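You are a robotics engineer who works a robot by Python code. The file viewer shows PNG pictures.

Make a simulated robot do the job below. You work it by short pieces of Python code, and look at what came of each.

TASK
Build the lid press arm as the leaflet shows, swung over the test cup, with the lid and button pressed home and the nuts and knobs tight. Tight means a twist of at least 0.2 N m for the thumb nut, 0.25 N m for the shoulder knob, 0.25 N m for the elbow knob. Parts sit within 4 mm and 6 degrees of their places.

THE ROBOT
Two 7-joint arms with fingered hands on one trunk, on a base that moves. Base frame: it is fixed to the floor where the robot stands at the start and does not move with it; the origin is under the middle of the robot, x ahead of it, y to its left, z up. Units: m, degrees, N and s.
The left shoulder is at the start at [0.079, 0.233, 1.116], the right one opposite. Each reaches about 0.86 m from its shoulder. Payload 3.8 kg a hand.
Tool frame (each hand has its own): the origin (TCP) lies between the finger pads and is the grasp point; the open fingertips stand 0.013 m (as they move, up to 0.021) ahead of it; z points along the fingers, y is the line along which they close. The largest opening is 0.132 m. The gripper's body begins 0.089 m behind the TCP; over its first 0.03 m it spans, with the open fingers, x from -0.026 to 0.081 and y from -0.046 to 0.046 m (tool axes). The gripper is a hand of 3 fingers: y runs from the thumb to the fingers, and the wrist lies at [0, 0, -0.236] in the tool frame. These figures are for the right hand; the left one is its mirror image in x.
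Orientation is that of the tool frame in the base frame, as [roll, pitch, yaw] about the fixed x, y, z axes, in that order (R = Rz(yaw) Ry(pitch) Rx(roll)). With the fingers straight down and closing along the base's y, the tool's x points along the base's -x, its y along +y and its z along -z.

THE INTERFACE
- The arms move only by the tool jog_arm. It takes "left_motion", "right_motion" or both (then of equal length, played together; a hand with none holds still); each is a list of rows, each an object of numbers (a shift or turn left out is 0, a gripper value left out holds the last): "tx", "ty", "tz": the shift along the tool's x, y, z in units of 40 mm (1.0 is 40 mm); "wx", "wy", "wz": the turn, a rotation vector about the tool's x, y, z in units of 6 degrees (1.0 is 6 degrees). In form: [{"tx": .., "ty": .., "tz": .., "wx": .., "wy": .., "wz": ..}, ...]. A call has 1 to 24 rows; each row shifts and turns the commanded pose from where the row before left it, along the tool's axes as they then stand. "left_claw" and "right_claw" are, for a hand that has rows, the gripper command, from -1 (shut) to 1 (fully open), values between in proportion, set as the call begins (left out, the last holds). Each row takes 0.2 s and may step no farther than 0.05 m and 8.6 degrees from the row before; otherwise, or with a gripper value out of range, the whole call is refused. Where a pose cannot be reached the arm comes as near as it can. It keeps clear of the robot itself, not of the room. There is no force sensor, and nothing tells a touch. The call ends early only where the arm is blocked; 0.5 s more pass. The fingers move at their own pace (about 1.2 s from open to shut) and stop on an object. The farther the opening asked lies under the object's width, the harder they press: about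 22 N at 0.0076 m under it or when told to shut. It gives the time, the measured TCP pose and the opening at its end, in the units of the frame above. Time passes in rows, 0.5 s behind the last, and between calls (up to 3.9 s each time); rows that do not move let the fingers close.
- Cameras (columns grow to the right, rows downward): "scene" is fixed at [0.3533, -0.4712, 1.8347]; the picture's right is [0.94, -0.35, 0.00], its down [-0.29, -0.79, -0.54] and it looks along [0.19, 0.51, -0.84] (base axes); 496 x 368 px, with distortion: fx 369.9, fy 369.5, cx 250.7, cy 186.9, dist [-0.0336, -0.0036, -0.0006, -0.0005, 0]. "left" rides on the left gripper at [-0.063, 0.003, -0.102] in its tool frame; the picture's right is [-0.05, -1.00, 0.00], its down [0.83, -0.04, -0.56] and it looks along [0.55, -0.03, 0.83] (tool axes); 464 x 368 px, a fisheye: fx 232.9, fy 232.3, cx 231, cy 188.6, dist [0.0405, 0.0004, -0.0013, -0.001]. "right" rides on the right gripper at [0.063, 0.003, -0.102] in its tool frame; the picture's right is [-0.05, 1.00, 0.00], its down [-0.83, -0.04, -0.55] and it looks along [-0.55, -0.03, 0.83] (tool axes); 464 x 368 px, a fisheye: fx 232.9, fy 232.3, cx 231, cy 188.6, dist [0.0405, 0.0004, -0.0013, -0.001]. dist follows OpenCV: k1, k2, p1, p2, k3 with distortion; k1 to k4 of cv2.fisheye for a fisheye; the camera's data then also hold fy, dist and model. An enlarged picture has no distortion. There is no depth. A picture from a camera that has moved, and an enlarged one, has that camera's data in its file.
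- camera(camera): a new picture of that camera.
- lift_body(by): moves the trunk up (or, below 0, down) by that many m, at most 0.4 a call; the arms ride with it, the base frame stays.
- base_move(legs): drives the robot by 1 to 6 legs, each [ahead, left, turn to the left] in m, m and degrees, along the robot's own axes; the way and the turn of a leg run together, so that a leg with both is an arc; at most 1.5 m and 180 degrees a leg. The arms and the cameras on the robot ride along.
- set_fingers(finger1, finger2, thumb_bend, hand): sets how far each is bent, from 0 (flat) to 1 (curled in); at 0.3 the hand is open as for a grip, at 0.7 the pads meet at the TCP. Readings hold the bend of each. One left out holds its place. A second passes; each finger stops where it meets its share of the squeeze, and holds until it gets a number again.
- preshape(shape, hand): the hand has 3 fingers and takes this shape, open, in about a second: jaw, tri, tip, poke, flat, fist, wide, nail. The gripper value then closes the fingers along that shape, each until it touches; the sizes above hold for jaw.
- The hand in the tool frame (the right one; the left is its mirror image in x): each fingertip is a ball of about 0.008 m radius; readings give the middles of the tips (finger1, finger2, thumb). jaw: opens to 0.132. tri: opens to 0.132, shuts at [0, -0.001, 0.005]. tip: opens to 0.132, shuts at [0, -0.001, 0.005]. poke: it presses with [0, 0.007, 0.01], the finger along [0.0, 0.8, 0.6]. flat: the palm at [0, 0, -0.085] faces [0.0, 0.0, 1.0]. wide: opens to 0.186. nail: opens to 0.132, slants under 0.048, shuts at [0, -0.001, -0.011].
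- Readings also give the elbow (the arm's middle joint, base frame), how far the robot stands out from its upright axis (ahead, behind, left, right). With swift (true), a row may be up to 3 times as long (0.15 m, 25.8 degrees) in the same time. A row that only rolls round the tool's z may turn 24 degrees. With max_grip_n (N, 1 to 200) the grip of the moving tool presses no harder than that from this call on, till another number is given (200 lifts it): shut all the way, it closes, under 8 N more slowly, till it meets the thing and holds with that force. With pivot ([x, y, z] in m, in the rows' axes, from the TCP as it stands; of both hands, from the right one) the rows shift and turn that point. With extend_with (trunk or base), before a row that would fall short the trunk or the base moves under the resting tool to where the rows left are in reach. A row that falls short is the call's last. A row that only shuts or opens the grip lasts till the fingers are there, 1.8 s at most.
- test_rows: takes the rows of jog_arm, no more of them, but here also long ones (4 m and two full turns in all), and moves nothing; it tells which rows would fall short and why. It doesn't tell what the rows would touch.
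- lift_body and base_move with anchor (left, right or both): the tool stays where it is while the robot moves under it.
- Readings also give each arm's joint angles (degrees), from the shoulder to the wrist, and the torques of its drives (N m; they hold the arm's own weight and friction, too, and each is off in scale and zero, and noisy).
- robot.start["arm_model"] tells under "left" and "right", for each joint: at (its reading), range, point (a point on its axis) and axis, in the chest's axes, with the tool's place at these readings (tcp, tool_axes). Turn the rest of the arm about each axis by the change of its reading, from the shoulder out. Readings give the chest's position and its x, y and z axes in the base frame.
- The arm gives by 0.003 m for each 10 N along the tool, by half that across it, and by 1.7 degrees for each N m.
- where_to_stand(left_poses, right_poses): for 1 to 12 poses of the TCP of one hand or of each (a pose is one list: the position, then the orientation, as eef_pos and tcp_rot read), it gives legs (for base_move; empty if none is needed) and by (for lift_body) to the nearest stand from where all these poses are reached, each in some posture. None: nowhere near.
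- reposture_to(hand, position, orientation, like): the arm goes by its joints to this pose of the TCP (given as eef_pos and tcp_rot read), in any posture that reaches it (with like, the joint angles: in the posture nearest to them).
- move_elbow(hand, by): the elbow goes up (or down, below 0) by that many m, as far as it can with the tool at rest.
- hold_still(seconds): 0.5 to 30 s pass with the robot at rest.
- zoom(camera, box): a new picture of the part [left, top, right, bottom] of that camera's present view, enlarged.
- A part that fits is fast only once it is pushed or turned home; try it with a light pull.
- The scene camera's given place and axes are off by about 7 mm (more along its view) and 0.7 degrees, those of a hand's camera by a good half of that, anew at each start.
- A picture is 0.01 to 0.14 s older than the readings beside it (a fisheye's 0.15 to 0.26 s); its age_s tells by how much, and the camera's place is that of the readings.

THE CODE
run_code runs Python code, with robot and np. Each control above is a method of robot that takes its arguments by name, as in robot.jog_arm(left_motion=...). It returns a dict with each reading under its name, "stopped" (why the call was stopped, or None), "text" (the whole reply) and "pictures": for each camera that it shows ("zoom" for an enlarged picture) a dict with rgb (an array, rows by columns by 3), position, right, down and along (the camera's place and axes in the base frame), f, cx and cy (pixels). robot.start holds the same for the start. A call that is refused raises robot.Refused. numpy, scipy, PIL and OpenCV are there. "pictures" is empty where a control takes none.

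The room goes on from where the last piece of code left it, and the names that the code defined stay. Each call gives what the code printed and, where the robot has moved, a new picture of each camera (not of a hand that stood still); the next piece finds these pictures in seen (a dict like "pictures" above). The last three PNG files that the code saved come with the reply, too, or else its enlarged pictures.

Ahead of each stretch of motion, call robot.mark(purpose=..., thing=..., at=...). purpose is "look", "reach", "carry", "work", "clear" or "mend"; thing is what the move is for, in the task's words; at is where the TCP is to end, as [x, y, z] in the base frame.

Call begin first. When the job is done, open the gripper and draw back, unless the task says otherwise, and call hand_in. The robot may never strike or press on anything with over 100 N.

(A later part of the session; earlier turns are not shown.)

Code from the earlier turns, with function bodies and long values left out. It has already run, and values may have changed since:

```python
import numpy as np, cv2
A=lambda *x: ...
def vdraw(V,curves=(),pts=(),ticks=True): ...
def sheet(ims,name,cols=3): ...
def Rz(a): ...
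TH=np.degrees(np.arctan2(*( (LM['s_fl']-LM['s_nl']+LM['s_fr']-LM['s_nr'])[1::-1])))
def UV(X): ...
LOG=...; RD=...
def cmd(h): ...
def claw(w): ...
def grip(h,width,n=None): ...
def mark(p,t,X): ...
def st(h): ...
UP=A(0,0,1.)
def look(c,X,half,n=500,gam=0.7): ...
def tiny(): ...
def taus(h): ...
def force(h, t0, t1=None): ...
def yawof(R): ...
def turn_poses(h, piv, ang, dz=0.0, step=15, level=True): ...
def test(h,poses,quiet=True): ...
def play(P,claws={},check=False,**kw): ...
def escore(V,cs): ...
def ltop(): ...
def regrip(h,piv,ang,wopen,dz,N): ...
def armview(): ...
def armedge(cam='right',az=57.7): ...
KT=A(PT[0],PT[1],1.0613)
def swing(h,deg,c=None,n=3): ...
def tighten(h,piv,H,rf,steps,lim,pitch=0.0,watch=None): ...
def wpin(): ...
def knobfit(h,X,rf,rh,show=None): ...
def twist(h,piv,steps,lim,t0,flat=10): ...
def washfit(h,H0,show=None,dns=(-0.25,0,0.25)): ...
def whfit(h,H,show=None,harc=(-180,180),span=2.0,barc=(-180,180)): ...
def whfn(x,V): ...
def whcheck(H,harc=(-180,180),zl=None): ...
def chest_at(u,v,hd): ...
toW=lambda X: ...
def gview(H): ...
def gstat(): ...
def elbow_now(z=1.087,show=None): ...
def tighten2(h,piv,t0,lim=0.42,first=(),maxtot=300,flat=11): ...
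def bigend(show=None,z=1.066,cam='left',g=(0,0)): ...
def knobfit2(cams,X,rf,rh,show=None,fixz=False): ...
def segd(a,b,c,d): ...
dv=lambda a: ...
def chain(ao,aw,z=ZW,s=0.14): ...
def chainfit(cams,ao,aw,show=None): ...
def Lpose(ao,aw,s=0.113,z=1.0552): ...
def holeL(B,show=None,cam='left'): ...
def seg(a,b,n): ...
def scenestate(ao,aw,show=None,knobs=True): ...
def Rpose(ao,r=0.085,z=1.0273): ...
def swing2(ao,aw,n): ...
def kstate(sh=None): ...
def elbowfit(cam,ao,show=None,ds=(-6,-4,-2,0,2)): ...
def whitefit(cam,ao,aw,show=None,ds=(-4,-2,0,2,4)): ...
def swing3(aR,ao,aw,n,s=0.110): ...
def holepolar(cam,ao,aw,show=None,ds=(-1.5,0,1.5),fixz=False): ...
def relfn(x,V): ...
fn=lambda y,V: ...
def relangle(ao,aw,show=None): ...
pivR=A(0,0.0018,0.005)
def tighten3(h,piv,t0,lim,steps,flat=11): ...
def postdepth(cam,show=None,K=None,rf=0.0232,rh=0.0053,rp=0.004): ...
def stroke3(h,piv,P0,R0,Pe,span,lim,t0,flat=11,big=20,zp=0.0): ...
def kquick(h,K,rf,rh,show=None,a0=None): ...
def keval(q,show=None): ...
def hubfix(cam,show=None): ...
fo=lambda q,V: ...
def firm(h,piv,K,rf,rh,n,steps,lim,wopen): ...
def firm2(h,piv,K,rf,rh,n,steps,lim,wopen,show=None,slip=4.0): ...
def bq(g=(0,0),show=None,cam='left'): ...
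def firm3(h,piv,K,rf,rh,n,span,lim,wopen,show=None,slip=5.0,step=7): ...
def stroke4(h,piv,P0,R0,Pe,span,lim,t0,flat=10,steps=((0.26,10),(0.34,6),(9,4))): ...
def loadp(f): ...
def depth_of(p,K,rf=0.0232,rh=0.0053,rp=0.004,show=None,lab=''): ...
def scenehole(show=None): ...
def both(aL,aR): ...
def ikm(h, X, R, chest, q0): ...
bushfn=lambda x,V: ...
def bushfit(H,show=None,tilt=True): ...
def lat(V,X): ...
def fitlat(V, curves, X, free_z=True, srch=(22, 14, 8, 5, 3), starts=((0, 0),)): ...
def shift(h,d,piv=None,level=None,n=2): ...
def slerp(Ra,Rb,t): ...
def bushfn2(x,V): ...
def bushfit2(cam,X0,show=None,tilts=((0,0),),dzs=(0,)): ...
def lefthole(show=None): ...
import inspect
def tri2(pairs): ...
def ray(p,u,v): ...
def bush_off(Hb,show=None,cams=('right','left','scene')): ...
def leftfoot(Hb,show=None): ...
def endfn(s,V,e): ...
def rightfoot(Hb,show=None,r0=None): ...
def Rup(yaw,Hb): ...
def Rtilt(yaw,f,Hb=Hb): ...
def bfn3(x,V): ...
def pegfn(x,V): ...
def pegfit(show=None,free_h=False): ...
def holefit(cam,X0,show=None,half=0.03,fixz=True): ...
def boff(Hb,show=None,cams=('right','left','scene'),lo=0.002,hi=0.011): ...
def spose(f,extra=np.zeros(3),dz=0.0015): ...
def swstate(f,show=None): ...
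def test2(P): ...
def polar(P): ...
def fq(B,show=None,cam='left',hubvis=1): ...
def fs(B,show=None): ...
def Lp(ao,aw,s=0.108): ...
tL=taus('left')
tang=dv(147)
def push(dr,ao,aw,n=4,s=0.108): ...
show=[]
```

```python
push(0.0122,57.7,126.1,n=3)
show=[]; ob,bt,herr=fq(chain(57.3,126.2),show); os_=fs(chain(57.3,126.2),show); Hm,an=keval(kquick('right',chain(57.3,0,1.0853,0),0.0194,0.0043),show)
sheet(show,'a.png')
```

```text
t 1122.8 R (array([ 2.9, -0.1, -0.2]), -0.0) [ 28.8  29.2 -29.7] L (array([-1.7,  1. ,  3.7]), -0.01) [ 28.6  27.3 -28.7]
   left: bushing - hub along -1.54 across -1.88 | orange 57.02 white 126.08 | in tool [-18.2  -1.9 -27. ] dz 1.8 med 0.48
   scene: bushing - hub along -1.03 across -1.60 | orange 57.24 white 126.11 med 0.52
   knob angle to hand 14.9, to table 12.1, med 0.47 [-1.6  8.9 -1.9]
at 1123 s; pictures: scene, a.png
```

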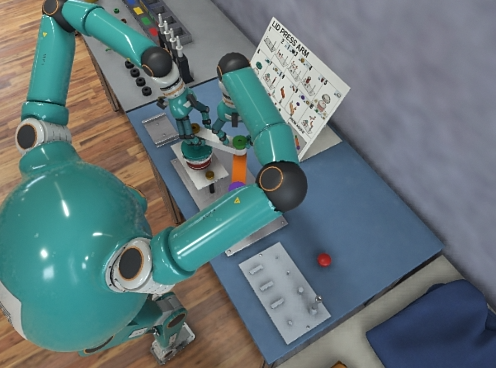

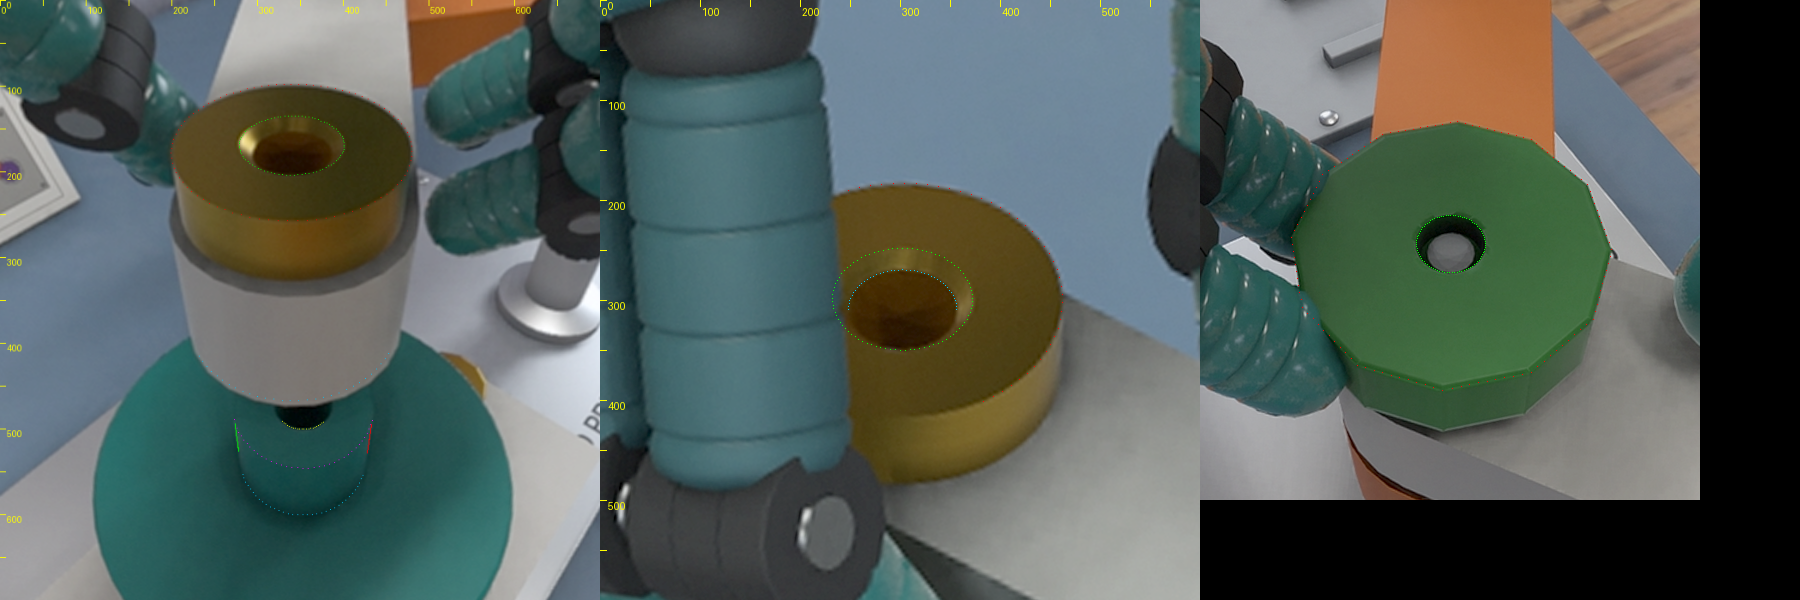

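```python
push(0.0138,57.9,126.6,n=2)
show=[]; ob,bt,herr=fq(chain(57.6,126.5),show); os_=fs(chain(57.6,126.5),show); Hm,an=keval(kquick('right',chain(57.6,0,1.0853,0),0.0194,0.0043),show)
sheet(show,'a.png')
```

```text
t 1123.8 R (array([ 0.9, -1.1,  1.2]), 0.05) [ 29.7  28.4 -29.7] L (array([-1.7,  1. ,  3. ]), -0.06) [ 28.6  27.3 -28.7]
   left: bushing - hub along 1.58 across 0.00 | orange 58.38 white 126.35 | in tool [-21.   -1.7 -29.3] dz 1.6 med 0.47
   scene: bushing - hub along 1.16 across 0.57 | orange 58.20 white 126.65 med 0.61
   knob angle to hand -13.8, to table 13.4, med 0.45 [-1.   8.5 -1. ]
at 1124 s; pictures: scene, a.png
```

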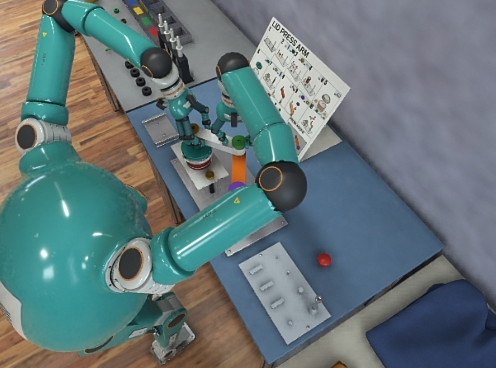

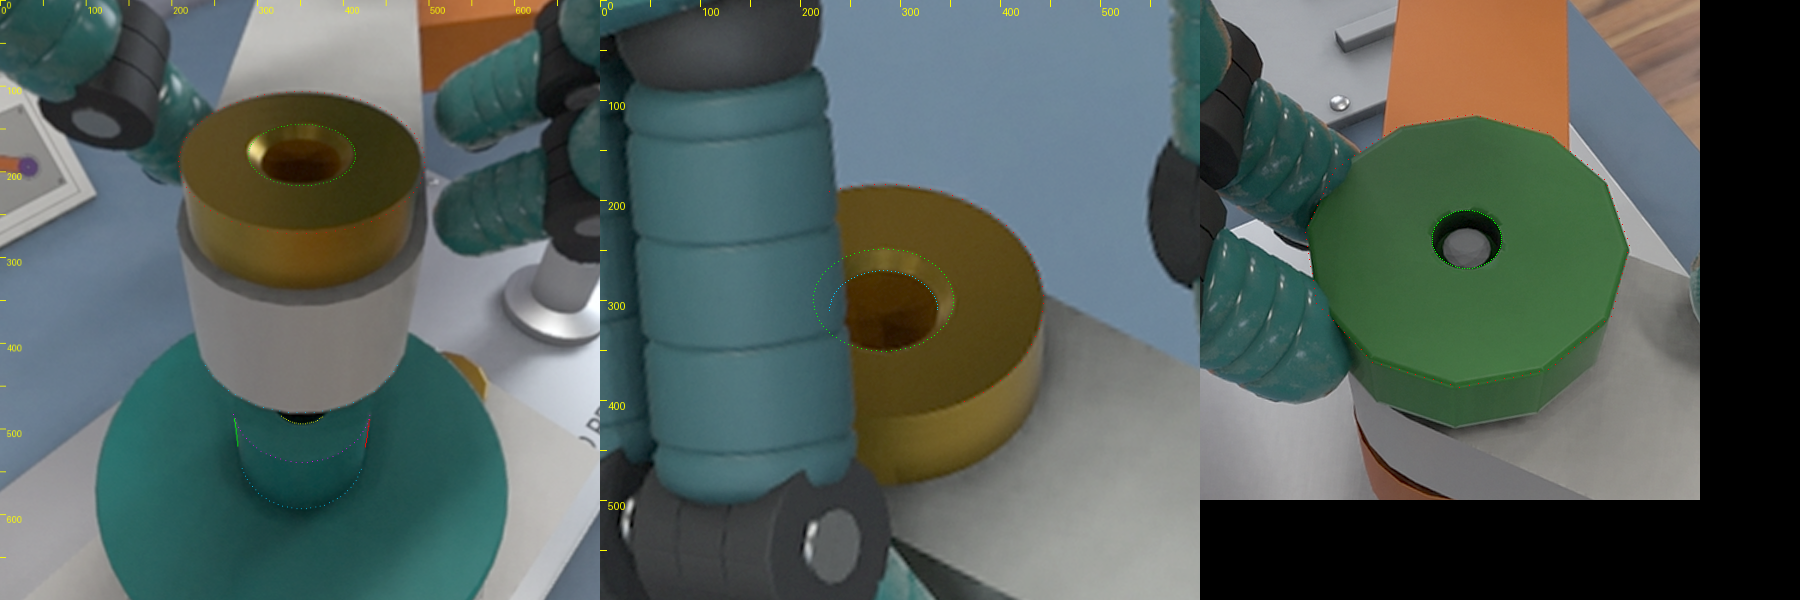

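```python
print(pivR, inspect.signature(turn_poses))
Xc,Rc=cmd('right')
Kc=Xc+Rc@A(-0.001,0.0085,0)-tang*0.0010      # where the knob's axis should be, in commanded terms
piv=A(0,0.002,0)
rows=[]
for a,b in ((0.6,0.1),(0.95,0.5),(1,0.9),(1,1)):
    Ri=Rz(16.2*b)@Rc; P0=Xc+Rc@piv; rows.append((P0+(Kc-P0)*a-Ri@piv,Ri))
mark('reach','green elbow knob',rows[-1][0])
play({'right':rows}); st('right')
show=[]; Hm,an=keval(kquick('right',chain(58.2,0,1.0853,0),0.0194,0.0043),show); ob,bt,herr=fq(chain(58,126.5),show); os_=fs(chain(58,126.5),show)
Kp2,ap=knobfit2(['scene'],KT,0.0232,0.0053,None,fixz=True)
sheet(show,'a.png')
```

```text
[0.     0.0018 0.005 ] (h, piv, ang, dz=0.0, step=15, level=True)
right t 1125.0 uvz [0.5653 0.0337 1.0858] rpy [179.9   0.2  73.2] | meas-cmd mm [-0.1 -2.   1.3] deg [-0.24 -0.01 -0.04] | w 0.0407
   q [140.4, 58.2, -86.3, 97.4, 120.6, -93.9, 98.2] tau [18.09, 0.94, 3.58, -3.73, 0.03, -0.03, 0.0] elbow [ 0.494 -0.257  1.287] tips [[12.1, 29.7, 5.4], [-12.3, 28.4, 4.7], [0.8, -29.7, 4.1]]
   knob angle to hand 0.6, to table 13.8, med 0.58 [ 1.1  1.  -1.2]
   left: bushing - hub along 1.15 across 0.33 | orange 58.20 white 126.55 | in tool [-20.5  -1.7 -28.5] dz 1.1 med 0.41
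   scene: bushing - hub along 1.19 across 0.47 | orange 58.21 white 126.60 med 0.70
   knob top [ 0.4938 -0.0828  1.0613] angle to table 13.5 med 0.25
at 1125 s; pictures: scene, right, a.png
```

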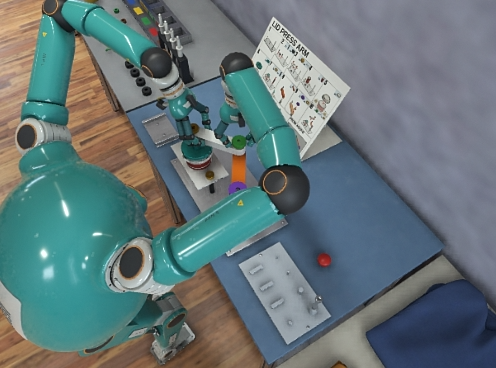

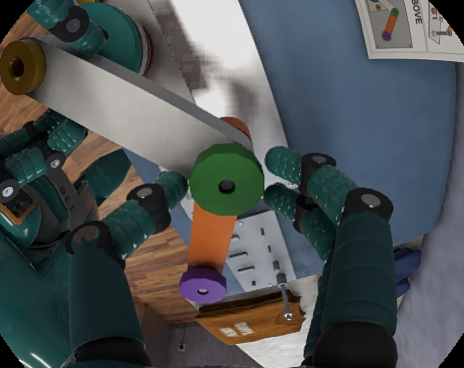

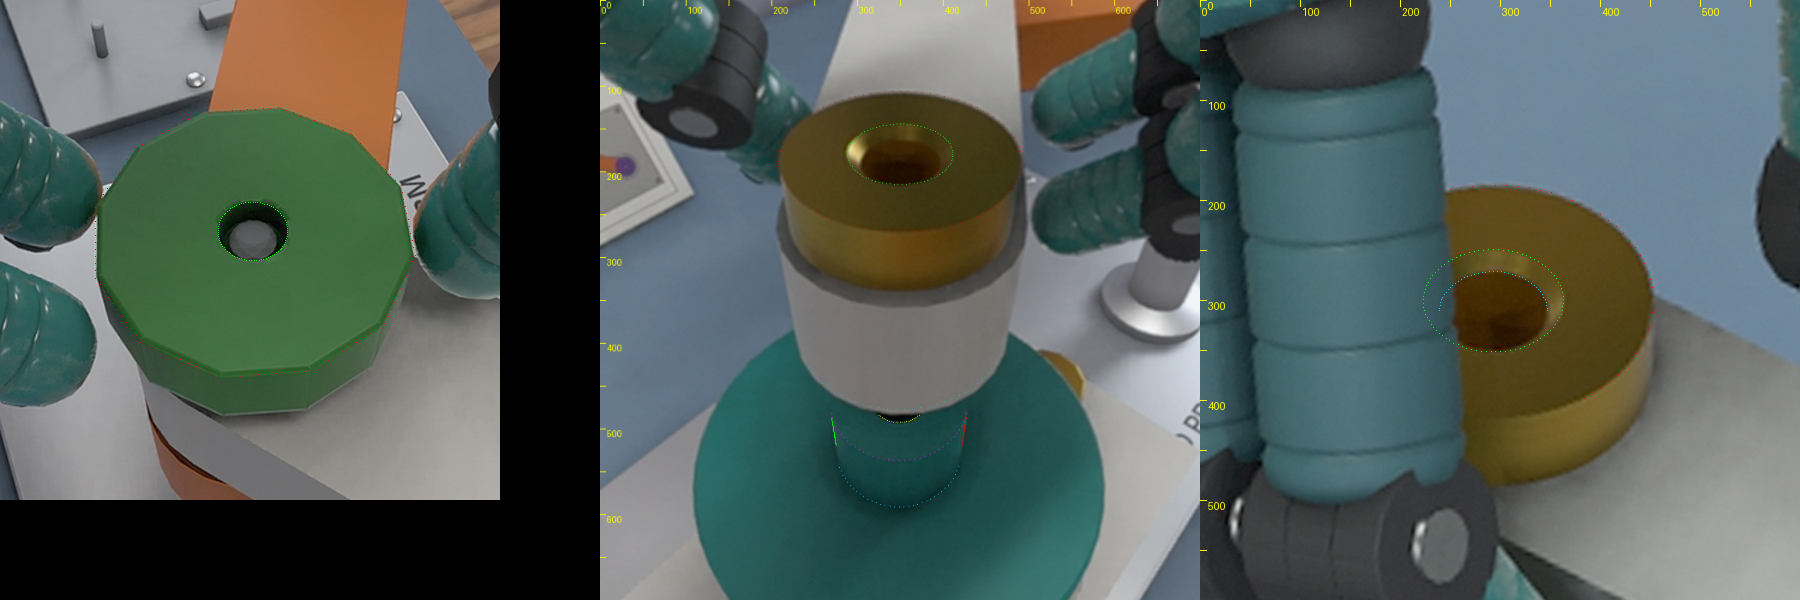

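```python
def firm4(h,piv,K,rf,rh,wgrip,span,lim,wopen,show=None,slip=5.0,step=6,first=5):
    grip(h,wgrip,40); t0=taus(h); print(RD['time_s'],RD[h+'_width'],RD[h+'_fingertips'],t0[4:])
    Hm,a0=keval(kquick(h,K,rf,rh),show); tot=0; best=0; tq=0; sg=-1 if h=='left' else 1; idle=-0.05 if h=='left' else 0.0; why='span'
    while tot<span:
        a=first if tot==0 else step if tq<0.2 else 3 if tq<0.32 else 2
        play({h:turn_poses(h,piv,a,step=8)}); tot+=a; t=taus(h); F=force(h,t0); tq=sg*(t[6]-idle)
        print('t',RD['time_s'],'turned',tot,'twist %.2f'%tq,F[0],'w',RD[h+'_width'],(A(RD[h+'_fingertips'])[:,1]*1000).round(1),'| L',force('left',tL)[0],(A(RD['left_fingertips'])[:,1]*1000).round(1))
        Hm,an=keval(kquick(h,K,rf,rh),show)
        if tq>lim: why='tight'; break
        if tq<best-0.15 or np.hypot(*F[0][:2])>10 or abs(an)>slip or Hm[2]>0.002: why='slip'; break
        best=max(best,tq)
    print(why); play({h:turn_poses(h,piv,-2.5)})
    play({h:[cmd(h)]*3},{h:claw(wopen)})
    return keval(kquick(h,K,rf,rh),show)
mark('work','green elbow knob',cmd('right')[0])
show=[]; tL=taus('left')
firm4('right',A(0,0.0018,0.005),chain(58.0,0,1.0853,0),0.0194,0.0043,0.0245,34,0.42,0.041,show)
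sh=[]; ob,bt,herr=fq(chain(58,126.5),sh); os_=fs(chain(58,126.5),sh)
sheet([show[0],show[-2],show[-1]],'a.png'); tiny()
```

```text
1126.2 0.0331 [[0.0117, 0.024, 0.0043], [-0.0122, 0.0219, 0.0049], [0.0, -0.024, 0.004]] [-0.29 -0.05 -0.04]
   knob angle to hand -2.2, to table 10.9, med 0.50 [ 2.1  1.6 -1.3]
t 1126.9 turned 5 twist 0.15 [0.9 0.9 5.1] w 0.0291 [ 19.6  21.3 -20. ] | L [1.4 0.7 0.1] [ 28.6  27.3 -30.5]
   knob angle to hand 0.5, to table 8.9, med 0.58 [-1.5  2.8  2.1]
slip
   knob angle to hand -0.6, to table 9.8, med 0.47 [-1.6  5.4  0.9]
   left: bushing - hub along -2.60 across 0.96 | orange 56.56 white 127.40 | in tool [-17.2  -1.1 -26.6] dz 0.7 med 0.48
   scene: bushing - hub along -2.71 across 1.24 | orange 56.52 white 127.52 med 0.64
at 1132 s; pictures: scene, a.png
```

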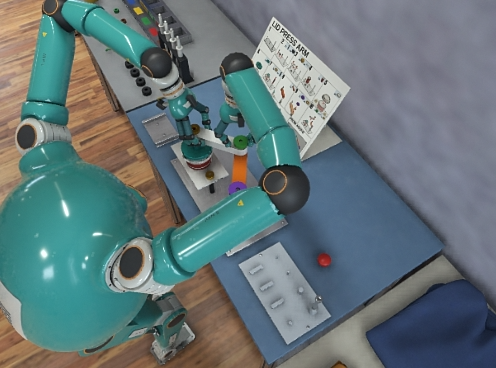

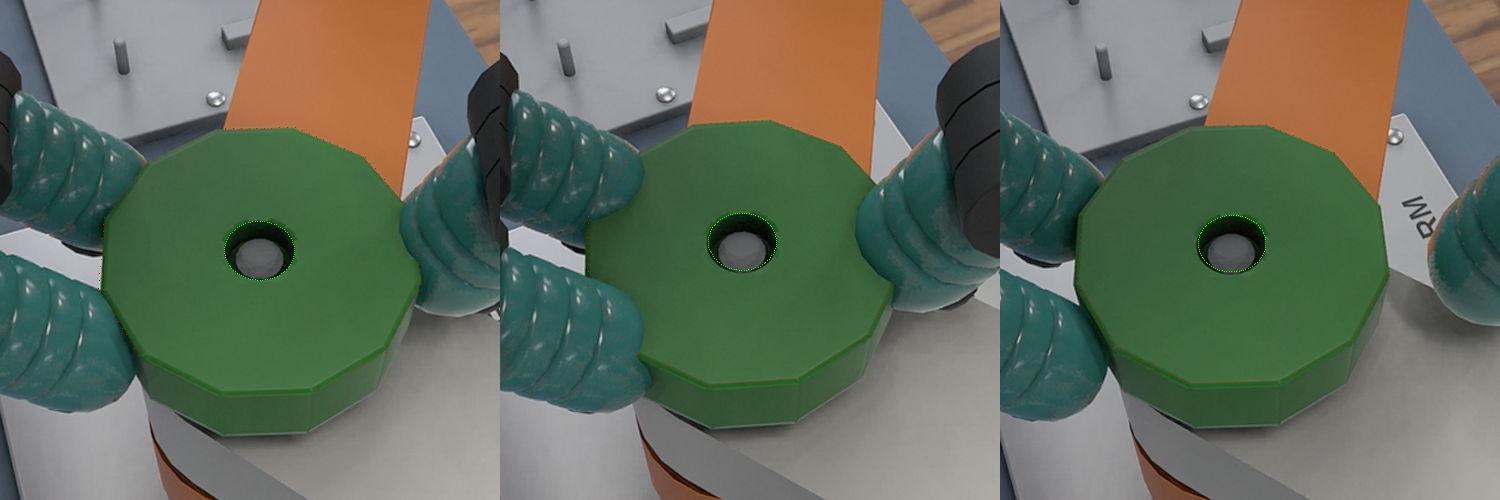

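```python
Xc,Rc=cmd('right'); print(yawof(Rc))
piv=A(0,0.0018,0)
Kc=Xc+Rc@A(-0.0002,0.0053,0)+tang*0.003
dy=129.5-yawof(Rc); rows=[]; P0=Xc+Rc@piv
for b,a,dz in ((0.08,0.5,0),(0.22,1,0),(0.36,1,0),(0.5,1,0),(0.64,1,0),(0.78,1,0.0005),(0.91,1,0.002),(1,1,0.003)):
    Ri=Rz(dy*b)@Rc; rows.append((P0+(Kc-P0)*a-Ri@piv-UP*dz,Ri))
print(test('right',rows))
mark('mend','green elbow knob',rows[-1][0])
play({'right':rows},{'right':claw(0.05)}); st('right')
show=[]; Hm,an=keval(kquick('right',chain(56.6,0,1.0853,0),0.0194,0.0043),show); ob,bt,herr=fq(chain(56.6,127.4),show); os_=fs(chain(56.6,127.4),None)
show.append(vdraw(look('scene',chain(56.6,0,1.075,0),0.05,n=600),[]))
sheet(show,'a.png')
```

```text
70.7
True
right t 1133.7 uvz [0.5666 0.0335 1.0811] rpy [-179.9   -0.   129.5] | meas-cmd mm [ 0.2 -0.8 -0.4] deg [-0.04  0.09  0.02] | w 0.0487
   q [134.6, 57.9, -78.5, 97.7, 117.2, -97.6, 43.9] tau [18.61, 1.94, 3.22, -3.35, -0.13, -0.01, -0.08] elbow [ 0.509 -0.254  1.264] tips [[12.7, 31.9, 5.9], [-12.3, 31.8, 5.9], [-0.2, -32.6, 4.0]]
   knob angle to hand 2.6, to table 12.1, med 0.47 [-2.4  3.9 -4.4]
   left: bushing - hub along -2.83 across 0.90 | orange 56.46 white 127.40 | in tool [-17.1  -1.  -26.1] dz 0.5 med 0.49
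   scene: bushing - hub along -2.59 across 1.11 | orange 56.56 white 127.46 med 0.48
at 1134 s; pictures: scene, right, a.png
```

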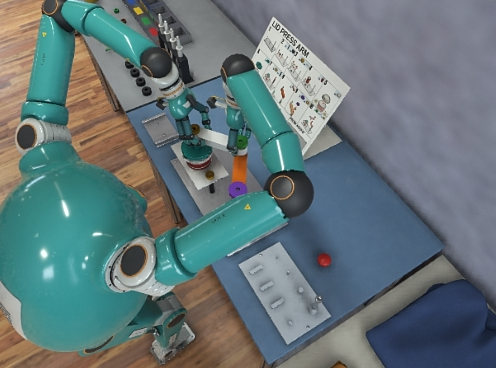

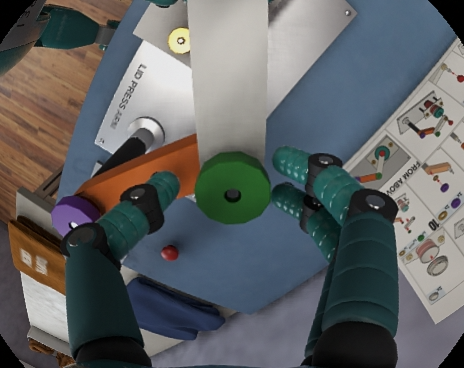

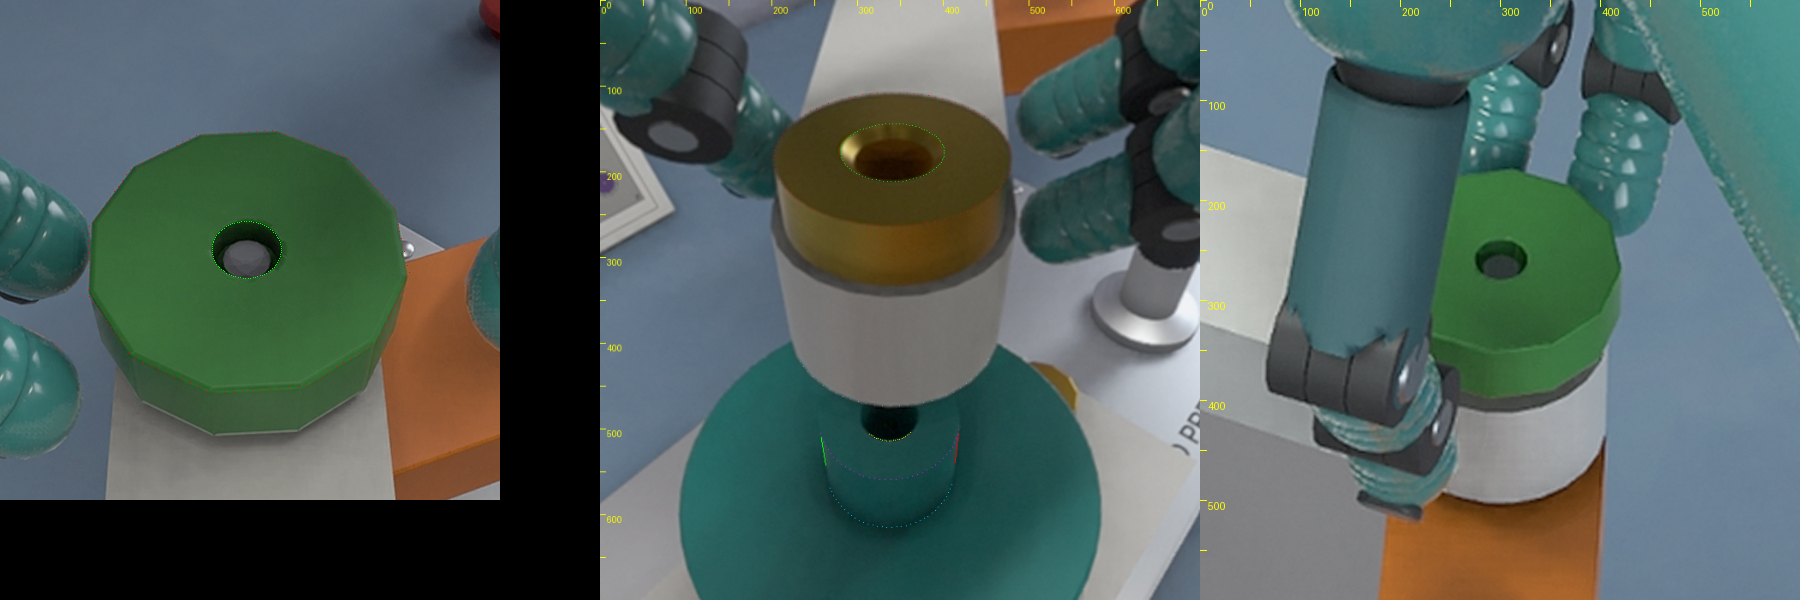

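```python
Xc,Rc=cmd('right'); Rn=Rz(2.6)@Rc
play({'right':[(Xc+Rc@A(0.0002,0.0019,0),Rn)]})
mark('work','green elbow knob',cmd('right')[0])
show=[]; tL=taus('left')
firm4('right',A(0,0.0018,0.005),chain(57.4,0,1.0853,0),0.0194,0.0043,0.0245,24,0.42,0.046,show,first=6)
sh=[]; ob,bt,herr=fq(chain(57.5,126.8),sh); os_=fs(chain(57.5,126.8),sh)
sheet([show[0],show[-2],show[-1]],'a.png'); tiny()
```

```text
1135.4 0.0325 [[0.0116, 0.0201, 0.0035], [-0.0118, 0.021, 0.0041], [-0.0003, -0.0203, 0.0021]] [-0.02  0.11 -0.03]
   knob angle to hand 1.3, to table 13.0, med 0.47 [-1.5  2.1 -4.4]
t 1136.1 turned 6 twist 0.16 [-0.   0.1  0.6] w 0.0297 [ 19.1  21.  -20.3] | L [ 0.5 -0.5 -0.9] [ 28.6  27.3 -29.5]
   knob angle to hand 4.7, to table 11.2, med 0.46 [-1.6  2.4 -3.8]
t 1136.8 turned 12 twist 0.11 [-1.7  2.7 -1.5] w 0.0284 [ 19.1  22.1 -20.7] | L [ 0.  -0.4 -0.7] [ 28.6  27.3 -29.5]
   knob angle to hand 10.7, to table 10.8, med 0.74 [-4.4  2.8 -2.2]
slip
   knob angle to hand 9.3, to table 11.6, med 0.45 [-2.2  2.3 -4.5]
   left: bushing - hub along -1.83 across 3.80 | orange 56.93 white 128.43 | in tool [-18.    1.9 -26.5] dz 0.2 med 0.50
   scene: bushing - hub along -1.52 across 4.09 | orange 57.06 white 128.50 med 0.58
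at 1139 s; pictures: scene, right, a.png
```

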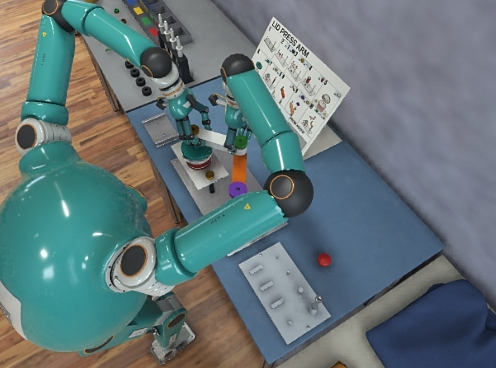

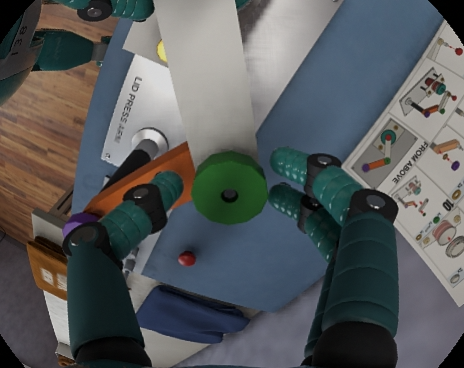

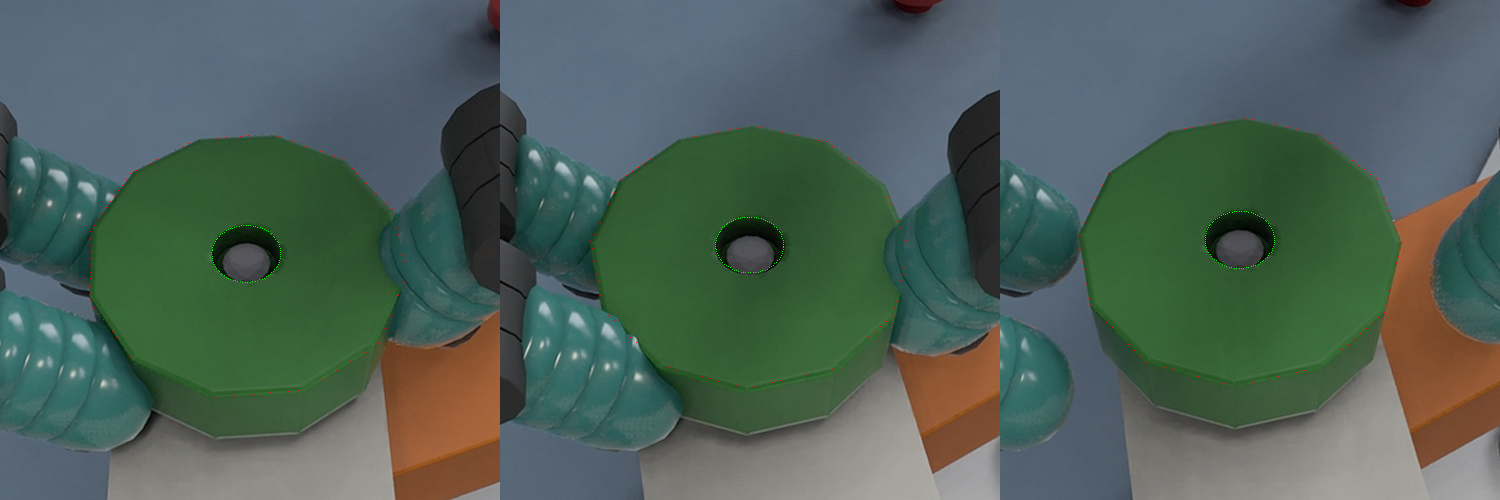

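```python
Xc,Rc=cmd('right'); piv=A(0,0.0018,0); P0=Xc+Rc@piv; P1=P0+Rc@A(-0.0008,0.0004,0)
play({'right':[(P0+(P1-P0)*b-Rz(10.3*b)@Rc@piv,Rz(10.3*b)@Rc) for b in (0.55,1)]})
mark('work','green elbow knob',cmd('right')[0])
show=[]; tL=taus('left')
firm3('right',A(0,0.0018,0.005),chain(57.2,0,1.0853,0),0.0194,0.0043,24,26,0.42,0.046,show,slip=6.0,step=5)
sh=[]; ob,bt,herr=fq(chain(57.2,127.8),sh); os_=fs(chain(57.2,127.8),sh)
sheet([show[0],show[-2],show[-1]],'a.png'); tiny()
```

```text
1140.7 0.0326 [[0.0121, 0.024, 0.0038], [-0.0109, 0.0244, 0.0049], [0.0001, -0.0253, 0.0038]] [-0.16  0.25 -0.05]
   knob angle to hand -1.2, to table 11.5, med 0.39 [-1.3  1.5 -3.6]
t 1141.4 turned 4 j7 44.4 twist 0.11 [-1.  -1.2 -0.6] w 0.0312 [ 23.1  23.7 -24. ] | L [-0.1  0.3  1. ] [ 28.6  27.3 -29.5]
   knob angle to hand 1.9, to table 11.3, med 0.41 [-1.5  2.  -4.2]
t 1142.0 turned 9 j7 48.8 twist 0.33 [-0.5  0.5  0.1] w 0.031 [ 22.2  23.7 -24. ] | L [-0.1  0.3  1.1] [ 28.6  27.3 -29.5]
   knob angle to hand 4.1, to table 8.6, med 0.45 [-1.6  2.1 -4.2]
t 1142.4 turned 11 j7 50.6 twist 0.24 [-0.9  1.7 -0.8] w 0.031 [ 22.2  24.9 -24. ] | L [0.1 0.4 0.9] [ 28.6  27.3 -29.5]
   knob angle to hand 6.7, to table 9.6, med 0.43 [-2.1  2.4 -4.3]
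slip
   knob angle to hand 7.2, to table 11.4, med 0.42 [-1.4  1.8 -4.6]
   left: bushing - hub along -1.77 across 3.67 | orange 56.95 white 128.37 | in tool [-18.    1.7 -26.5] dz 0.3 med 0.49
   scene: bushing - hub along -1.67 across 3.93 | orange 56.99 white 128.46 med 0.52
at 1145 s; pictures: scene, a.png
```

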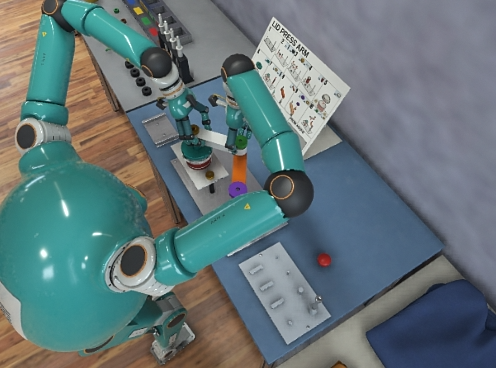

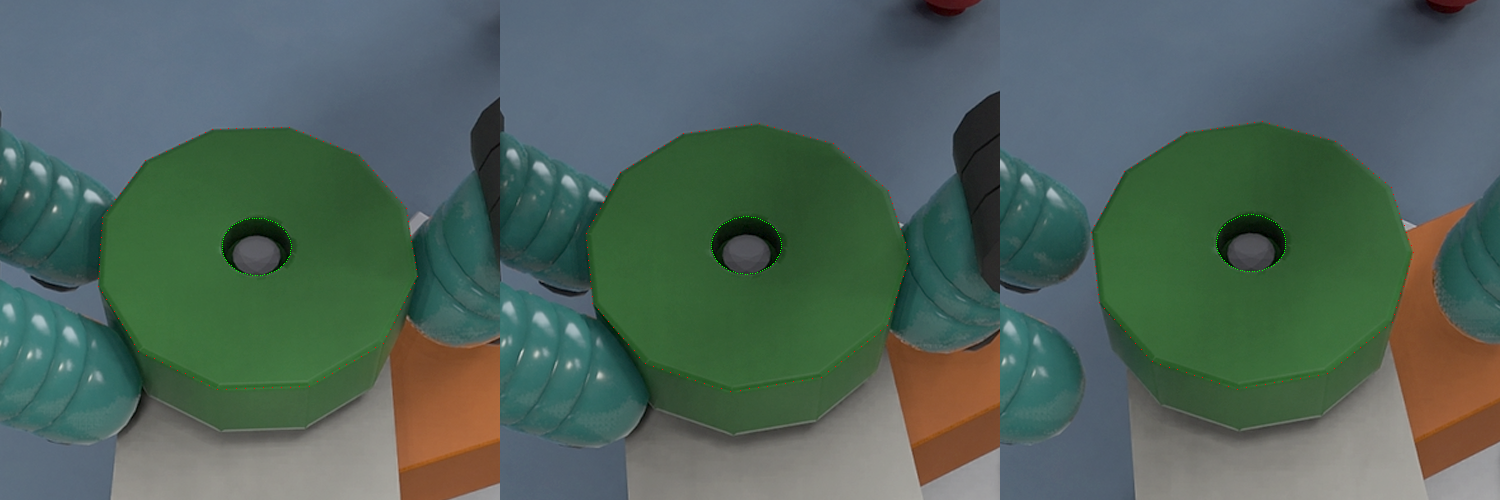

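```python
print(type(LOG),len(LOG)); print(str(LOG[-1])[:600])
```

```text
<class 'list'> 604
{'stopped': None, 'time_s': 1144.5, 'left_eef_pos': [0.4684, 0.2146, 1.0604], 'left_tcp_rot': [-179.9, -24.9, -42.3], 'left_width': 0.0409, 'left_shape': 'jaw', 'left_bend': [0.58, 0.58, 0.58], 'left_fingertips': [[-0.0128, 0.0286, 0.0043], [0.0126, 0.0273, 0.005], [0.0002, -0.0295, 0.0043]], 'left_joint angles': [148.6, 66.6, -96.9, 121.4, -62.7, 55.9, 105.5], 'left_joint torques': [10.23, 0.97, 6.22, -2.16, -0.09, -0.34, 0.0], 'left_elbow': [0.2057, 0.5112, 1.3099], 'right_eef_pos': [0.5503, 0.1421, 1.0811], 'right_tcp_rot': [179.8, -0.3, 135.1], 'right_width': 0.0452, 'right_shape': 'jaw',
at 1145 s; pictures: none, as the robot has not moved
```

```python
for r in LOG:
    if 'right_eef_pos' not in r or r['time_s']<800: continue
    X=UV(A(r['right_eef_pos'])); w=r['right_width']; tq=r['right_joint torques'][6]
    g=np.hypot(X[0]-0.5685,X[1]-0.0357)<0.02 and X[2]<1.09; p=np.hypot(X[0]-0.4938,X[1]+0.083)<0.02 and X[2]<1.07
    if (g and w<0.036) or (p and w<0.044):
        print(r['time_s'],'G' if g else 'P',X.round(4),'yaw %.1f'%(r['right_tcp_rot'][2]-TH),'w',w,(A(r['right_fingertips'])[:,1]*1000).round(1),(A(r['right_fingertips'])[:,2]*1000).round(1),'tq %.2f'%tq,r['right_shape'],'Lw',r['left_width'])
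```

```text
tq 0.04 tip Lw 0.0338
874.1 P [ 0.4932 -0.0825  1.0594] yaw 59.1 w 0.0418 [ 28.4  29.  -29.6] [4.6 5.1 4. ] tq -0.01 tip Lw 0.0338
877.7 P [ 0.4938 -0.0849  1.0583] yaw -148.7 w 0.0403 [ 27.5  27.7 -27.6] [4.8 5.  3.9] tq -0.05 tip Lw 0.0338
878.6 P [ 0.4942 -0.0848  1.0586] yaw -168.6 w 0.0347 [ 24.9  24.9 -26.2] [5.8 5.1 4.2] tq 0.11 tip Lw 0.0338
879.6 P [ 0.4937 -0.0866  1.0582] yaw -188.5 w 0.0368 [ 25.9  26.7 -27. ] [4.7 4.8 4.1] tq 0.12 tip Lw 0.0338
880.7 P [ 0.4917 -0.0862  1.0575] yaw 159.6 w 0.0341 [ 25.9  26.5 -25.1] [4.7 6.  3.7] tq 0.08 tip Lw 0.0338
881.4 P [ 0.4951 -0.0854  1.0586] yaw 147.8 w 0.0365 [ 28.1  26.7 -26.7] [5.8 4.8 4. ] tq -0.04 tip Lw 0.0338
882.6 P [ 0.4913 -0.0864  1.0588] yaw 127.7 w 0.0339 [ 27.   27.  -26.1] [5.4 5.7 4.2] tq 0.15 tip Lw 0.0338
883.5 P [ 0.4917 -0.0862  1.059 ] yaw 115.3 w 0.0356 [ 27.3  25.8 -26.6] [4.7 4.7 4.5] tq -0.05 tip Lw 0.0338
884.1 P [ 0.4914 -0.0852  1.0584] yaw 103.0 w 0.0346 [ 25.8  25.5 -24.9] [4.9 5.2 3.5] tq -0.06 tip Lw 0.0338
885.0 P [ 0.492  -0.0879  1.0571] yaw 83.3 w 0.0351 [ 28.5  25.5 -26.6] [5.9 5.2 3.8] tq 0.21 tip Lw 0.0338
885.9 P [ 0.4922 -0.0831  1.0577] yaw 71.3 w 0.0354 [ 25.7  25.3 -26.6] [4.4 6.2 3.8] tq 0.00 tip Lw 0.0362
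886.5 P [ 0.4904 -0.0884  1.0581] yaw 59.3 w 0.0363 [ 27.5  25.1 -28.2] [5.7 4.7 4. ] tq -0.01 tip Lw 0.0368
887.4 P [ 0.4919 -0.0868  1.058 ] yaw 55.6 w 0.0343 [ 26.5  25.1 -26.8] [5.6 5.  3.7] tq 0.12 tip Lw 0.0364
891.6 P [ 0.4924 -0.0841  1.0586] yaw 101.1 w 0.0398 [ 28.4  28.1 -27.3] [4.8 5.1 4.3] tq 0.03 tip Lw 0.0364
892.2 P [ 0.4932 -0.0843  1.0593] yaw 93.7 w 0.0397 [ 28.4  28.1 -27.3] [4.8 5.1 4.3] tq 0.38 tip Lw 0.0364
892.8 P [ 0.492  -0.0842  1.0586] yaw 85.3 w 0.0381 [ 27.9  26.8 -26.6] [5.8 4.6 4.2] tq 0.01 tip Lw 0.0364
893.4 P [ 0.4929 -0.0803  1.0601] yaw 77.0 w 0.0364 [ 24.5  26.8 -24.5] [3.4 4.6 3.7] tq -0.03 tip Lw 0.0364
894.1 P [ 0.4928 -0.082   1.0603] yaw 69.4 w 0.0351 [ 24.5  26.2 -24.5] [3.4 5.  3.7] tq 0.28 tip Lw 0.0364
897.1 P [ 0.4929 -0.084   1.0558] yaw 72.5 w 0.0394 [ 28.3  27.8 -27.1] [5.4 4.3 4.2] tq -0.02 tip Lw 0.0364
897.7 P [ 0.4932 -0.0836  1.0557] yaw 67.2 w 0.0395 [ 28.3  27.8 -27.1] [5.4 4.3 4.2] tq 0.40 tip Lw 0.0364
898.1 P [ 0.4928 -0.0831  1.057 ] yaw 65.0 w 0.0393 [ 28.3  27.8 -27.1] [5.4 4.3 4.2] tq 0.49 tip Lw 0.0364
898.7 P [ 0.4912 -0.0883  1.0572] yaw 61.6 w 0.036 [ 25.8  20.6 -25.4] [4.  3.  4.5] tq -0.24 tip Lw 0.0363
902.9 P [ 0.4925 -0.0847  1.0568] yaw 77.0 w 0.0402 [ 28.9  27.2 -27. ] [4.3 4.7 3.7] tq -0.02 tip Lw 0.0364
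903.6 P [ 0.4926 -0.0845  1.0568] yaw 73.6 w 0.0402 [ 28.6  27.2 -28.3] [5.4 4.7 3.6] tq 0.29 tip Lw 0.0364
904.1 P [ 0.4921 -0.0857  1.0575] yaw 71.1 w 0.0398 [ 28.6  27.2 -28.3] [5.4 4.7 3.6] tq 0.45 tip Lw 0.0364
904.7 P [ 0.4921 -0.0858  1.0574] yaw 72.9 w 0.0398 [ 28.6  27.2 -28.3] [5.4 4.7 3.6] tq 0.22 tip Lw 0.0364
924.9 G [0.5658 0.0358 1.0837] yaw 68.3 w 0.0291 [ 22.4  21.6 -23.1] [4.9 4.8 4. ] tq 0.02 tip Lw 0.0362
925.6 G [0.5654 0.0367 1.085 ] yaw 64.5 w 0.0257 [ 18.9  20.  -20.4] [4.9 4.6 2.5] tq 0.19 tip Lw 0.0374
928.5 G [0.5678 0.0368 1.085 ] yaw 57.8 w 0.0252 [ 18.9  20.4 -19.1] [4.9 4.2 2.2] tq 0.17 tip Lw 0.0375
931.8 G [0.5689 0.0359 1.0839] yaw 50.9 w 0.0248 [ 22.   23.1 -18.3] [6.3 5.4 3. ] tq 0.24 tip Lw 0.0374
936.1 G [0.5692 0.0357 1.0837] yaw 46.7 w 0.0249 [ 22.   23.1 -18.3] [6.3 5.4 3. ] tq 0.21 tip Lw 0.0374
938.6 G [0.5685 0.0358 1.0834] yaw 48.6 w 0.0246 [ 22.   22.  -18.3] [6.3 6.5 3. ] tq 0.02 tip Lw 0.0369
943.9 G [0.5688 0.0331 1.0836] yaw -159.9 w 0.0324 [ 21.8  23.1 -24.6] [4.  5.2 3.8] tq 0.01 tip Lw 0.0365
944.6 G [0.5692 0.0328 1.0847] yaw -169.5 w 0.0283 [ 18.3  20.1 -21.5] [5.3 3.8 2.6] tq 0.13 tip Lw 0.0378
945.5 G [0.5687 0.0328 1.0845] yaw -179.2 w 0.0267 [ 18.3  19.6 -21.5] [5.3 5.  2.6] tq 0.21 tip Lw 0.0382
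946.4 G [0.5689 0.0326 1.0847] yaw -189.1 w 0.0269 [ 18.3  19.6 -21.4] [5.3 5.  2.6] tq 0.22 tip Lw 0.0386
947.1 G [0.569  0.0337 1.0844] yaw 161.1 w 0.0259 [ 17.1  19.8 -21.9] [5.4 4.  3.7] tq 0.29 tip Lw 0.0388
947.9 G [0.5673 0.0333 1.0842] yaw 155.3 w 0.0257 [ 18.4  20.5 -21.1] [5.3 5.4 3.4] tq 0.28 tip Lw 0.0388
948.5 G [0.5673 0.0339 1.0845] yaw 149.0 w 0.0257 [ 17.9  19.8 -20.5] [5.1 4.  4.2] tq 0.26 tip Lw 0.0389
949.3 G [0.5679 0.0346 1.0837] yaw 142.9 w 0.0257 [ 18.6  20.2 -21.2] [6.5 4.7 3.3] tq 0.41 tip Lw 0.0394
950.6 G [0.5684 0.0332 1.084 ] yaw 145.3 w 0.0256 [ 19.6  20.5 -21.2] [4.9 4.4 3.3] tq 0.22 tip Lw 0.0388
955.6 G [0.568  0.0337 1.0802] yaw 122.0 w 0.0315 [ 23.   22.8 -24.6] [4.8 4.9 3.6] tq -0.03 tip Lw 0.068
956.1 G [0.5679 0.0339 1.0802] yaw 118.3 w 0.0313 [ 23.   22.8 -24.6] [4.8 4.9 3.6] tq 0.19 tip Lw 0.068
956.6 G [0.5677 0.0342 1.0802] yaw 115.6 w 0.0312 [ 23.   24.  -24.6] [4.8 4.9 3.6] tq 0.27 tip Lw 0.068
957.0 G [0.5667 0.0342 1.0802] yaw 112.9 w 0.0311 [ 23.   24.  -24.6] [4.8 4.9 3.6] tq 0.36 tip Lw 0.068
957.4 G [0.5659 0.0366 1.0793] yaw 110.2 w 0.0311 [ 21.4  24.  -24.6] [5.1 4.9 3.6] tq 0.29 tip Lw 0.068
982.7 P [ 0.4938 -0.0841  1.0576] yaw 98.4 w 0.04 [ 26.8  28.7 -27.5] [5.  4.4 3.9] tq -0.06 tip Lw 0.0489
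983.2 P [ 0.4939 -0.0836  1.0575] yaw 94.7 w 0.04 [ 26.8  28.7 -27.5] [5.  4.4 3.9] tq 0.35 tip Lw 0.0489
983.6 P [ 0.4933 -0.0839  1.0552] yaw 93.1 w 0.04 [ 26.8  28.7 -27.5] [5.  4.4 3.9] tq 0.44 tip Lw 0.0489
984.0 P [ 0.4933 -0.0841  1.0552] yaw 95.2 w 0.0397 [ 26.8  28.7 -27.5] [5.  4.4 3.9] tq 0.10 tip Lw 0.0489
998.2 P [ 0.4953 -0.0853  1.0568] yaw -112.0 w 0.04 [ 27.8  28.1 -26.8] [4.8 4.9 4. ] tq -0.04 tip Lw 0.0316
998.9 P [ 0.4953 -0.0855  1.0569] yaw -115.2 w 0.04 [ 27.8  28.1 -26.8] [4.8 4.9 4. ] tq 0.28 tip Lw 0.0316
1000.0 P [ 0.4951 -0.0855  1.0571] yaw -115.4 w 0.04 [ 27.8  28.1 -26.8] [4.8 4.9 4. ] tq 0.40 tip Lw 0.0316
1000.5 P [ 0.4951 -0.0855  1.0571] yaw -115.4 w 0.0399 [ 27.8  28.1 -26.8] [4.8 4.9 4. ] tq 0.33 tip Lw 0.0316
1005.4 P [ 0.4953 -0.0849  1.0572] yaw -110.3 w 0.0402 [ 26.5  28.  -28.5] [4.5 5.6 4.2] tq -0.03 tip Lw 0.0312
1005.9 P [ 0.4954 -0.085   1.057 ] yaw -113.5 w 0.0402 [ 26.5  28.  -28.5] [4.5 5.6 4.2] tq 0.31 tip Lw 0.0311
1006.4 P [ 0.4954 -0.0849  1.057 ] yaw -113.4 w 0.0402 [ 26.5  28.  -28.5] [4.5 5.6 4.2] tq 0.28 tip Lw 0.031
1006.9 P [ 0.4954 -0.0849  1.057 ] yaw -113.4 w 0.0402 [ 26.5  28.  -28.5] [4.5 5.6 4.2] tq 0.28 tip Lw 0.0304
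1013.1 P [ 0.4953 -0.0832  1.0562] yaw -110.7 w 0.0392 [ 27.7  27.1 -27.7] [5.6 4.3 3.9] tq -0.06 jaw Lw 0.0495
1014.0 P [ 0.4953 -0.0834  1.0563] yaw -113.7 w 0.0392 [ 27.7  27.1 -27.7] [5.6 4.3 3.9] tq 0.27 jaw Lw 0.0495
1014.5 P [ 0.4957 -0.0852  1.0577] yaw -116.3 w 0.0392 [ 27.7  27.9 -27.7] [5.6 4.9 3.9] tq 0.47 jaw Lw 0.0495
1015.1 P [ 0.4967 -0.0857  1.0572] yaw -118.3 w 0.0392 [ 27.7  27.9 -27.7] [5.6 4.9 3.9] tq 0.56 jaw Lw 0.0495
1126.2 G [0.5667 0.0336 1.084 ] yaw 73.0 w 0.0331 [ 24.   21.9 -24. ] [4.3 4.9 4. ] tq -0.04 jaw Lw 0.0404
1126.9 G [0.5663 0.0361 1.0864] yaw 68.7 w 0.0291 [ 19.6  21.3 -20. ] [3.9 4.3 2.5] tq 0.15 jaw Lw 0.0416
1130.1 G [0.5676 0.0346 1.085 ] yaw 70.3 w 0.0264 [ 22.9  22.5 -20. ] [5.7 5.4 2.5] tq -0.01 jaw Lw 0.0409
1135.4 G [0.567  0.033  1.0811] yaw 131.7 w 0.0325 [ 20.1  21.  -20.3] [3.5 4.1 2.1] tq -0.03 jaw Lw 0.0409
1136.1 G [0.5677 0.0338 1.0821] yaw 126.6 w 0.0297 [ 19.1  21.  -20.3] [3.7 4.1 2.1] tq 0.16 jaw Lw 0.0409
1136.8 G [0.567  0.0353 1.081 ] yaw 120.1 w 0.0284 [ 19.1  22.1 -20.7] [3.7 5.  2.8] tq 0.11 jaw Lw 0.0409
1137.3 G [0.567  0.0351 1.0812] yaw 122.4 w 0.028 [ 18.9  22.1 -20.7] [4.9 5.  2.8] tq -0.04 jaw Lw 0.0409
1140.7 G [0.5683 0.0343 1.0817] yaw 132.7 w 0.0326 [ 24.   24.4 -25.3] [3.8 4.9 3.8] tq -0.05 jaw Lw 0.0409
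1141.4 G [0.5681 0.0348 1.0815] yaw 129.2 w 0.0312 [ 23.1  23.7 -24. ] [4.9 4.6 3.7] tq 0.11 jaw Lw 0.0409
1142.0 G [0.5674 0.0342 1.0819] yaw 124.5 w 0.031 [ 22.2  23.7 -24. ] [4.9 4.6 3.7] tq 0.33 jaw Lw 0.0409
1142.4 G [0.5677 0.0355 1.0813] yaw 122.7 w 0.031 [ 22.2  24.9 -24. ] [4.9 5.2 3.7] tq 0.24 jaw Lw 0.0409
1142.8 G [0.5679 0.0353 1.0812] yaw 124.7 w 0.031 [ 22.2  24.9 -24. ] [4.9 5.2 3.7] tq 0.11 jaw Lw 0.0409
at 1145 s; pictures: none, as the robot has not moved
```

```python
for r in LOG:
    if 'left_eef_pos' not in r or r['time_s']<700: continue
    X=UV(A(r['left_eef_pos'])); w=r['left_width']; tq=r['left_joint torques'][6]
    g=np.hypot(X[0]-0.5685,X[1]-0.0357)<0.03 and X[2]<1.095
    if g and w<0.037:
        print(r['time_s'],X.round(4),'yaw %.1f'%(r['left_tcp_rot'][2]-TH),'w',w,(A(r['left_fingertips'])[:,1]*1000).round(1),'tq %.2f'%tq,r['left_shape'],'| R',UV(A(r['right_eef_pos'])).round(3),r['right_width'])
print()
for r in LOG:
    if 'right_eef_pos' not in r or r['time_s']>870: continue
    X=UV(A(r['right_eef_pos'])); w=r['right_width']; tq=r['right_joint torques'][6]
    if np.hypot(X[0]-0.5685,X[1]-0.0357)<0.03 and X[2]<1.095 and w<0.037 and abs(tq)>0.15:
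        print(r['time_s'],X.round(4),'yaw %.1f'%(r['right_tcp_rot'][2]-TH),'w',w,(A(r['right_fingertips'])[:,1]*1000).round(1),'tq %.2f'%tq,r['right_shape'],r['left_width'])
```

```text
998.2 [0.5695 0.0346 1.0837] yaw -120.0 w 0.0316 [ 22.8  22.1 -24.8] tq -0.01 jaw | R [ 0.495 -0.085  1.057] 0.04
998.9 [0.5695 0.0346 1.0837] yaw -120.0 w 0.0316 [ 22.8  22.1 -24.8] tq -0.07 jaw | R [ 0.495 -0.086  1.057] 0.04
1000.0 [0.5696 0.0346 1.0837] yaw -120.0 w 0.0316 [ 22.8  22.1 -24.8] tq 0.02 jaw | R [ 0.495 -0.085  1.057] 0.04
1000.5 [0.5696 0.0346 1.0837] yaw -120.1 w 0.0316 [ 22.8  22.1 -24.8] tq -0.09 jaw | R [ 0.495 -0.085  1.057] 0.0399
1005.4 [0.5699 0.034  1.0849] yaw -120.0 w 0.0312 [ 22.6  23.6 -24.5] tq -0.04 jaw | R [ 0.495 -0.085  1.057] 0.0402
1005.9 [0.5697 0.0339 1.085 ] yaw -123.8 w 0.0311 [ 22.6  22.2 -24.5] tq -0.45 jaw | R [ 0.495 -0.085  1.057] 0.0402
1006.4 [0.5696 0.0336 1.0847] yaw -126.4 w 0.031 [ 22.6  22.2 -24.5] tq -0.71 jaw | R [ 0.495 -0.085  1.057] 0.0402
1006.9 [0.5695 0.0334 1.0856] yaw -129.6 w 0.0304 [ 23.4  22.2 -24.5] tq -0.69 jaw | R [ 0.495 -0.085  1.057] 0.0402

652.1 [0.565  0.0318 1.0865] yaw 141.6 w 0.0262 [ 21.   21.8 -18.1] tq 0.20 tip 0.0353
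652.9 [0.5657 0.0326 1.0868] yaw 136.5 w 0.0263 [ 21.   21.8 -19.3] tq 0.21 tip 0.0353
653.7 [0.5651 0.0323 1.0866] yaw 131.6 w 0.0262 [ 21.   21.8 -18.8] tq 0.24 tip 0.0354
654.7 [0.5654 0.0323 1.0861] yaw 127.0 w 0.0262 [ 21.   21.8 -18.8] tq 0.25 tip 0.0355
655.4 [0.565  0.0322 1.0863] yaw 121.7 w 0.026 [ 21.   23.  -18.8] tq 0.26 tip 0.0358
656.1 [0.5653 0.0322 1.0865] yaw 116.7 w 0.026 [ 21.9  22.5 -18.8] tq 0.27 tip 0.0354
656.9 [0.5661 0.0328 1.0862] yaw 111.9 w 0.0259 [ 21.9  22.5 -17.7] tq 0.21 tip 0.0354
681.8 [0.564  0.0349 1.0879] yaw 100.5 w 0.0268 [ 21.9  23.1 -19.7] tq 0.54 tip 0.0381
740.9 [0.5643 0.0359 1.0853] yaw 100.1 w 0.0252 [ 20.4  19.8 -21.1] tq 0.25 tip 0.031
at 1145 s; pictures: none, as the robot has not moved
```

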